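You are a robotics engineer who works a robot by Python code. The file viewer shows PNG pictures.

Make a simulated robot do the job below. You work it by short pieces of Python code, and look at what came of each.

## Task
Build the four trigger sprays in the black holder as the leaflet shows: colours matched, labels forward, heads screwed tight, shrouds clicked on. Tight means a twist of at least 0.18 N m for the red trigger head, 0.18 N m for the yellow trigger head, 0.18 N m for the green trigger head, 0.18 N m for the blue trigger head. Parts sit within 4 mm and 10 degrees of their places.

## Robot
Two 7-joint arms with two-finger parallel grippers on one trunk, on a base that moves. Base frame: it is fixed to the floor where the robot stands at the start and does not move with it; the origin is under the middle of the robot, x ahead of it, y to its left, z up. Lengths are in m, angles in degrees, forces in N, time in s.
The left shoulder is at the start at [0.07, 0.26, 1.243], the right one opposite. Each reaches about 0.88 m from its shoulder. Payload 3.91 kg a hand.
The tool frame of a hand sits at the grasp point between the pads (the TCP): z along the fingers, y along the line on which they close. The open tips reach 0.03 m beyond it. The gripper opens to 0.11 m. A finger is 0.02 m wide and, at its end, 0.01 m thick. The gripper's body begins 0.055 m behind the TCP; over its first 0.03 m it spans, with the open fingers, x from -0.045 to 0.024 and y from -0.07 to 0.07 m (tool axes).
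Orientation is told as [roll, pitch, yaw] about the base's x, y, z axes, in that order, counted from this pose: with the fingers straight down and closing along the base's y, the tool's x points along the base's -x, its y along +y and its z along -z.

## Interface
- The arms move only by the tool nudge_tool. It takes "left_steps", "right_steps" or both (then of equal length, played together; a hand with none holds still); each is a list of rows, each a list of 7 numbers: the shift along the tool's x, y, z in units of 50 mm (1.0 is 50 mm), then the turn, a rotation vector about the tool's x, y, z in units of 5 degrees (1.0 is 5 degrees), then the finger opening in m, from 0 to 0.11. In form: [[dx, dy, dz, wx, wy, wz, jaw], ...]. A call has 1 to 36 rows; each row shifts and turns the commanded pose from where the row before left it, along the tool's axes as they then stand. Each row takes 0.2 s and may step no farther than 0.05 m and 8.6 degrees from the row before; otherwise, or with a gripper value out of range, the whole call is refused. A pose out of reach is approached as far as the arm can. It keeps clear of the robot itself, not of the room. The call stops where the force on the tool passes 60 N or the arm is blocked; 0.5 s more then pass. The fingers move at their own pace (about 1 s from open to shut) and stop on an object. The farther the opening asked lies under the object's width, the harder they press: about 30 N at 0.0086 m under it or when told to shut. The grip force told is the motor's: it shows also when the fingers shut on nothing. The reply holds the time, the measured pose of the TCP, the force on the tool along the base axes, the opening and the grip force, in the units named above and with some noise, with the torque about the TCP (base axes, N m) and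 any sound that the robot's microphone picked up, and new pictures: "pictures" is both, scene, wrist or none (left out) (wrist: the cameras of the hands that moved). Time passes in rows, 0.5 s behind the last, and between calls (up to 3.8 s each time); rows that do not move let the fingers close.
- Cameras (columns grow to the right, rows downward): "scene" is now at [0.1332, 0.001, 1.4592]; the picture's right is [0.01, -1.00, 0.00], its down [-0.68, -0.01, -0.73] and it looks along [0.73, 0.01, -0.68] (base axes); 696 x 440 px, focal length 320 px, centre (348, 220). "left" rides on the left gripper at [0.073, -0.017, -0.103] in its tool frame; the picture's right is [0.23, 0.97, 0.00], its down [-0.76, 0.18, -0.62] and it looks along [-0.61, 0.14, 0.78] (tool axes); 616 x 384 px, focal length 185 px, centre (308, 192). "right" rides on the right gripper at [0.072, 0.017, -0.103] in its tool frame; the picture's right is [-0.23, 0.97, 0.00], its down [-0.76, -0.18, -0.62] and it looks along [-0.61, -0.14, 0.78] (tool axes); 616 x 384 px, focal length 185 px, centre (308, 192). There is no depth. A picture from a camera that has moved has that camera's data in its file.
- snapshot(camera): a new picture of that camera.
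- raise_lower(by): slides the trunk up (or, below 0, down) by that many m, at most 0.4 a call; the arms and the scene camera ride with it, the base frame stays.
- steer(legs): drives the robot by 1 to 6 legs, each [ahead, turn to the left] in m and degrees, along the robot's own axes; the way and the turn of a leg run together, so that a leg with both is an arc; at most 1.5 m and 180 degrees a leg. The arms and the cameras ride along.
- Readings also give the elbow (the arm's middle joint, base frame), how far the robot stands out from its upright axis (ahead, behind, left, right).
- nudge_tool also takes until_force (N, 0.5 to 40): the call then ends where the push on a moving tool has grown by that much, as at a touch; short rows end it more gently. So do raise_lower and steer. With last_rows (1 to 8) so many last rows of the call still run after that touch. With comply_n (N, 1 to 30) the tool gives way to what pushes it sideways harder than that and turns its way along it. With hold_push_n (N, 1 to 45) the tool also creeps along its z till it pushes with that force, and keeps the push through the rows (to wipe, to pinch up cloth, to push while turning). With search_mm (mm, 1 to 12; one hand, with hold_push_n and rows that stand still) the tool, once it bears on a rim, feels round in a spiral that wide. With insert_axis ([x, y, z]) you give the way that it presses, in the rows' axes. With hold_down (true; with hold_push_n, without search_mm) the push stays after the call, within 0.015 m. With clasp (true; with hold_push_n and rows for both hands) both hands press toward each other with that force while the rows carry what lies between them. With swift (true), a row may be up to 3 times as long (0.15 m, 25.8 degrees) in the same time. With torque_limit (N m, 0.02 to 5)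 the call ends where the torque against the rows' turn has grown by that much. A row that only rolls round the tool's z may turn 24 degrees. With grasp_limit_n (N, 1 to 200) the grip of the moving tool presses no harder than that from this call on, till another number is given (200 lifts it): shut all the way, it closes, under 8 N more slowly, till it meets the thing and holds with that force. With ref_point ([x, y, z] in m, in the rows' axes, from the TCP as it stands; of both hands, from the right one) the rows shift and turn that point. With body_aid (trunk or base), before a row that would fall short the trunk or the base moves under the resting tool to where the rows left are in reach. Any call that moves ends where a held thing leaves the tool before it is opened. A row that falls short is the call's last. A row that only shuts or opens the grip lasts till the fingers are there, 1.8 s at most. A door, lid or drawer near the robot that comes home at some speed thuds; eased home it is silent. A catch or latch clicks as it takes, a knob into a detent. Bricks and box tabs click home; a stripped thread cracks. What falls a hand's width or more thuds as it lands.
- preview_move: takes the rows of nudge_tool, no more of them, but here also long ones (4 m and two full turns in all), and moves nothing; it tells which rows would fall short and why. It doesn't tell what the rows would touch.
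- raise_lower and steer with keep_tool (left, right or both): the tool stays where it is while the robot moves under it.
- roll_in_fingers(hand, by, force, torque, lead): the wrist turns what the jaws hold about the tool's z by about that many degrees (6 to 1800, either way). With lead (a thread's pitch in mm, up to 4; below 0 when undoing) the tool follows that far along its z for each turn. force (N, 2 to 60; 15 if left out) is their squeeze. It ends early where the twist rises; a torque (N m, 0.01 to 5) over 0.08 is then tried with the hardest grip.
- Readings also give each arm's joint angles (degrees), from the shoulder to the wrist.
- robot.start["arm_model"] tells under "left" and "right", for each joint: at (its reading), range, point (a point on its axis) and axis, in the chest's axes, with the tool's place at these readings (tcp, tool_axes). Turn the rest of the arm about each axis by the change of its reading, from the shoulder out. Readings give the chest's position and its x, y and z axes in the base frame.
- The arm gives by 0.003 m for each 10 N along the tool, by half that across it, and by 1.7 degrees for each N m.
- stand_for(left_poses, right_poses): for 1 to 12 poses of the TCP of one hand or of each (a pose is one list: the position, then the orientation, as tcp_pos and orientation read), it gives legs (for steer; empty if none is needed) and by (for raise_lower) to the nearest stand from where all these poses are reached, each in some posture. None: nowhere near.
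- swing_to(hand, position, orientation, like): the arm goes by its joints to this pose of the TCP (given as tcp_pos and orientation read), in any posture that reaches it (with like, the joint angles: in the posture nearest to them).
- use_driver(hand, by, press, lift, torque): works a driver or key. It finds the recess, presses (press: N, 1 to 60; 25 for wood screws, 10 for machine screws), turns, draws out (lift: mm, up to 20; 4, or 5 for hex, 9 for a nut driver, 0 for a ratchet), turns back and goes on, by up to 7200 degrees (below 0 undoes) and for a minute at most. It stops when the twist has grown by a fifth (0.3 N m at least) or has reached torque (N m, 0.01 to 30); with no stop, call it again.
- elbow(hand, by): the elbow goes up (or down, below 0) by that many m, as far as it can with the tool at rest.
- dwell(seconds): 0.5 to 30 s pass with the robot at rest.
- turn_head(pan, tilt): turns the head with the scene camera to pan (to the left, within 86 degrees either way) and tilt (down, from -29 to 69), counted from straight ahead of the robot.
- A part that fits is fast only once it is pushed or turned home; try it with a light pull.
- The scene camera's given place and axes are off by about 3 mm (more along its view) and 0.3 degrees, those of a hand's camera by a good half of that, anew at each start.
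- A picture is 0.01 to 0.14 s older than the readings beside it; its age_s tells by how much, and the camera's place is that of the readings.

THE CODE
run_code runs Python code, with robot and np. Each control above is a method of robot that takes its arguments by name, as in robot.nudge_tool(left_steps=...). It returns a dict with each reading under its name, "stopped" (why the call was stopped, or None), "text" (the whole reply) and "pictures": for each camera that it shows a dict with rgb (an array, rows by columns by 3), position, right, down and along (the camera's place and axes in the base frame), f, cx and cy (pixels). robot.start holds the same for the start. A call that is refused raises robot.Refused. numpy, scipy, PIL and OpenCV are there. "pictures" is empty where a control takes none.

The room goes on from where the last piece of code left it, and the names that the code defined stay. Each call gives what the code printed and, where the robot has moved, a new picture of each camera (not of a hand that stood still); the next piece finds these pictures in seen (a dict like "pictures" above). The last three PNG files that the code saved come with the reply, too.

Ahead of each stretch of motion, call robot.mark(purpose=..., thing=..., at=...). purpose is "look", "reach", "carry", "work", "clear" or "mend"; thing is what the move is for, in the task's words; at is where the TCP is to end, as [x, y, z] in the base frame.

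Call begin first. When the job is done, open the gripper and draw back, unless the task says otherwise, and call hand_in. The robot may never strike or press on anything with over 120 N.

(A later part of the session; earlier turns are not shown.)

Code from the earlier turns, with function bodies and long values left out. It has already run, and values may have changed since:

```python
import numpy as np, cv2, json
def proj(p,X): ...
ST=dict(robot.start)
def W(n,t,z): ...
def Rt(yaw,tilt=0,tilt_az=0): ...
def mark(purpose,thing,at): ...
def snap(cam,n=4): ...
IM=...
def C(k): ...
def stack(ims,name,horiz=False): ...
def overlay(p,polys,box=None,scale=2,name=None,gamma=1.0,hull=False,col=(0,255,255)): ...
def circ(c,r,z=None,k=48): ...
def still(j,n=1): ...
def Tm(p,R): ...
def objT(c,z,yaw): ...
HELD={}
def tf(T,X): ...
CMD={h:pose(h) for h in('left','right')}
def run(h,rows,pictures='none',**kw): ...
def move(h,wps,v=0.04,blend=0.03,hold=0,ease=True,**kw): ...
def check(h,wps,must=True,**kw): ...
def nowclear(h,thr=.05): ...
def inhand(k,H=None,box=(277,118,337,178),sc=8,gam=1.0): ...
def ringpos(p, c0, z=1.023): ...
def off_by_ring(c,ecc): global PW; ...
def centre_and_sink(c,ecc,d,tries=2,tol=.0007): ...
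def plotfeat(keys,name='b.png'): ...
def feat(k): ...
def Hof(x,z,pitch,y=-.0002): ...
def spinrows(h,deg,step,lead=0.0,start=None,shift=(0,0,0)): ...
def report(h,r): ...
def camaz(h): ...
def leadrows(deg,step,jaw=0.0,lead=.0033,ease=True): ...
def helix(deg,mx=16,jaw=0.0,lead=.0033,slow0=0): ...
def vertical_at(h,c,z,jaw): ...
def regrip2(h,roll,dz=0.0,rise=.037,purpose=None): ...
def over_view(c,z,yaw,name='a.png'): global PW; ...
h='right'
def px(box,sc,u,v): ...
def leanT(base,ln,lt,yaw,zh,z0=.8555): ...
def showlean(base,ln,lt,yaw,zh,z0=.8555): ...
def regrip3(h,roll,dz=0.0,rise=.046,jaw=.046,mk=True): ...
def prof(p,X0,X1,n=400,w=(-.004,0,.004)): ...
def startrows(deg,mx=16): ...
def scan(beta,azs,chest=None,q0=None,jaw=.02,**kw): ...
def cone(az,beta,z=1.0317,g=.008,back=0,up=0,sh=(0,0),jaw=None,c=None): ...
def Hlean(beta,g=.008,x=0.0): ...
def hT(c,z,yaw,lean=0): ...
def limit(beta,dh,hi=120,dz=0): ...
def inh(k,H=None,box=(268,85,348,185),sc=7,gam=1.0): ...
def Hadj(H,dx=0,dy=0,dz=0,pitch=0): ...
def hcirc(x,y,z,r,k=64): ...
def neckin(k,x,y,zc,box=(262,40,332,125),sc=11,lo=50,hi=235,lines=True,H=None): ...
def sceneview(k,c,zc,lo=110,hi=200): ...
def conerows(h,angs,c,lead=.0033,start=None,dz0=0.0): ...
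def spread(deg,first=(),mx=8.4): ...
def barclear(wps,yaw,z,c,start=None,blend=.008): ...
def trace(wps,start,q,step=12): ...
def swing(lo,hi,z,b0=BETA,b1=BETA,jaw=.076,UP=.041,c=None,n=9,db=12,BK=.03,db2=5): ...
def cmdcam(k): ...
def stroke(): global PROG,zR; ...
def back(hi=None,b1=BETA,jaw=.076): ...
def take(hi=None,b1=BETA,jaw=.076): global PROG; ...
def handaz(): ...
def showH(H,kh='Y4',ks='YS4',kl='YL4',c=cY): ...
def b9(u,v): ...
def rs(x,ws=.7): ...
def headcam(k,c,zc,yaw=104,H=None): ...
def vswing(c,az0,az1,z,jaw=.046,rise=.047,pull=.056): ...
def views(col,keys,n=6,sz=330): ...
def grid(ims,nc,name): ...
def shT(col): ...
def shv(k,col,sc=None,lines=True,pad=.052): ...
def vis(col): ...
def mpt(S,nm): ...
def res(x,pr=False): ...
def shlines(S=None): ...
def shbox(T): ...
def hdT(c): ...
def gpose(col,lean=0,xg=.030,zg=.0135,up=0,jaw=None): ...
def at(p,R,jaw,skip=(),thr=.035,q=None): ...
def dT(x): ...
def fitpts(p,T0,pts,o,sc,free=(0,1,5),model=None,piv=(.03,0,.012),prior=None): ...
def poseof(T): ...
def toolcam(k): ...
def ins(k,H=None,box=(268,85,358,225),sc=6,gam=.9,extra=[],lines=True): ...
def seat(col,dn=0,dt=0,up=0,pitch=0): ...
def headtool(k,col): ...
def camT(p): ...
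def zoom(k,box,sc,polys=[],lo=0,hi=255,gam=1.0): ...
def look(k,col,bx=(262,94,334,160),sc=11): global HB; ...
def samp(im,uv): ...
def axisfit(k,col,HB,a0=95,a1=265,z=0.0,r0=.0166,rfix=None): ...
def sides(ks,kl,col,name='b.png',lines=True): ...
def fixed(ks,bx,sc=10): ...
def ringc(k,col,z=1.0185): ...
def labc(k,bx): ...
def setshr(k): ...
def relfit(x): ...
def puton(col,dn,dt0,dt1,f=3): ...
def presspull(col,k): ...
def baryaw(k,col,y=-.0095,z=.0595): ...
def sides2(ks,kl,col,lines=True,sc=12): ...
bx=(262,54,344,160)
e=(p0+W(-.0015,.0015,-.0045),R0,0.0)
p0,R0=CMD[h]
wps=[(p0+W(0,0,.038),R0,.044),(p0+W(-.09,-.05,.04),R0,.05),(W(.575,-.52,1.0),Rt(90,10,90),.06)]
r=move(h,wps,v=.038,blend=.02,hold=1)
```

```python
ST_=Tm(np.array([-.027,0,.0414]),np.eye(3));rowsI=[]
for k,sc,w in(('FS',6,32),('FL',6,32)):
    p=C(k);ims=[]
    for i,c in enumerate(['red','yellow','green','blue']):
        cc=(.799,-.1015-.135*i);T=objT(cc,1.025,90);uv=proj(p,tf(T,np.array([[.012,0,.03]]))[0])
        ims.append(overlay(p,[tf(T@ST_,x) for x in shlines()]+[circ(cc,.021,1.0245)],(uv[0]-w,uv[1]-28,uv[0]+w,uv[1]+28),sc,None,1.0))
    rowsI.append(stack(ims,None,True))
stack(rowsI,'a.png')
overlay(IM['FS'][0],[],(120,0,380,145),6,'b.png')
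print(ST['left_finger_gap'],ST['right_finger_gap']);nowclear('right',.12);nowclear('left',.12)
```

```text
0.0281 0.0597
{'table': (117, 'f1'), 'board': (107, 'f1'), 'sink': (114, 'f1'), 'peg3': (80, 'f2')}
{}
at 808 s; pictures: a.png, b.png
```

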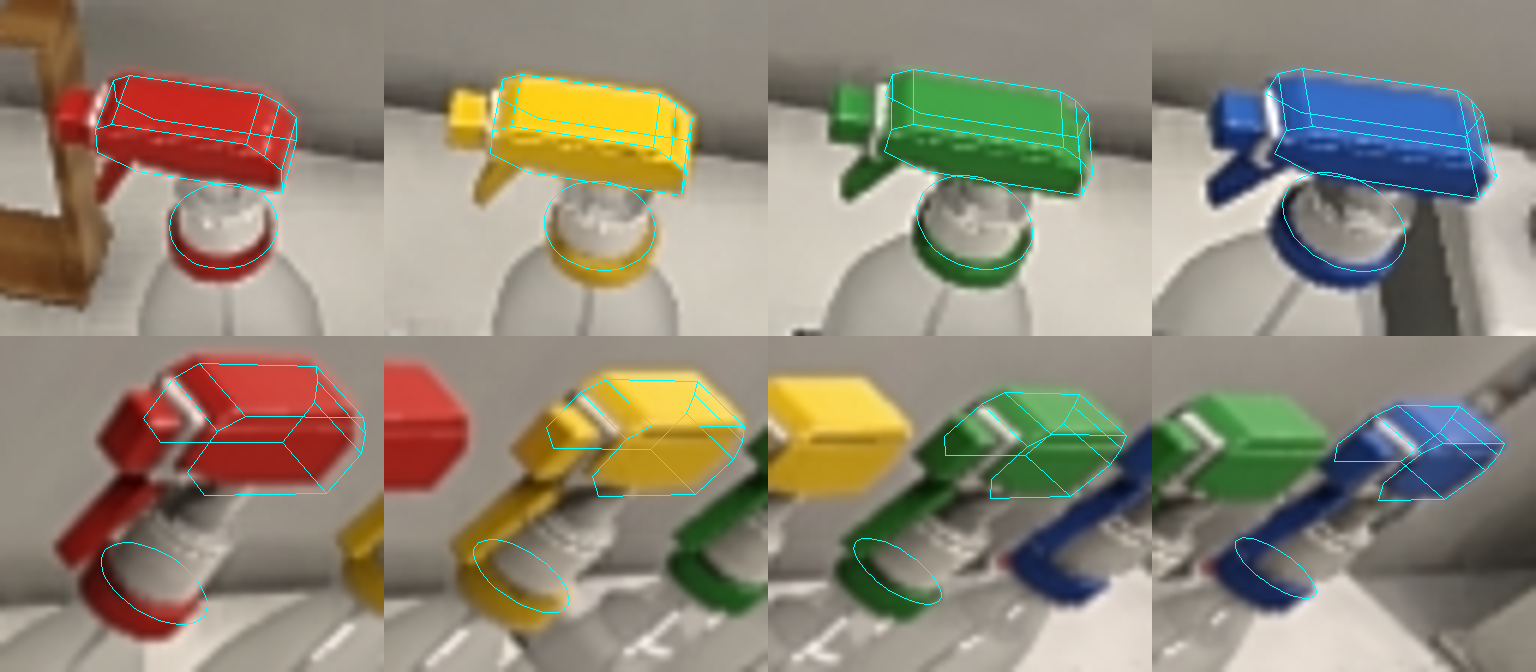

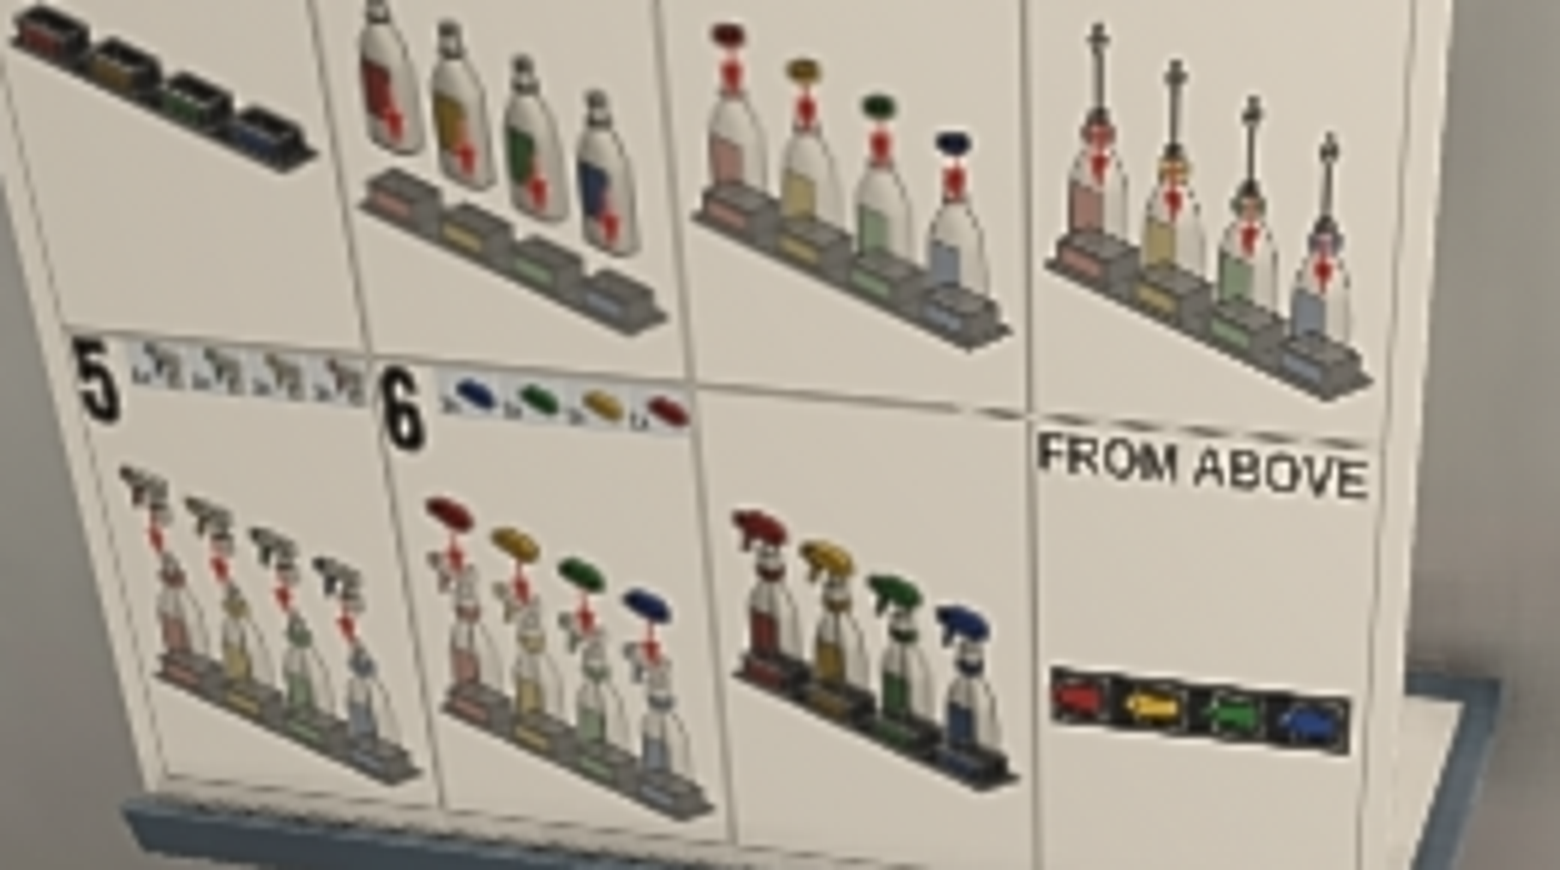

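Request:
hand_in()

```text
Handed in.
```

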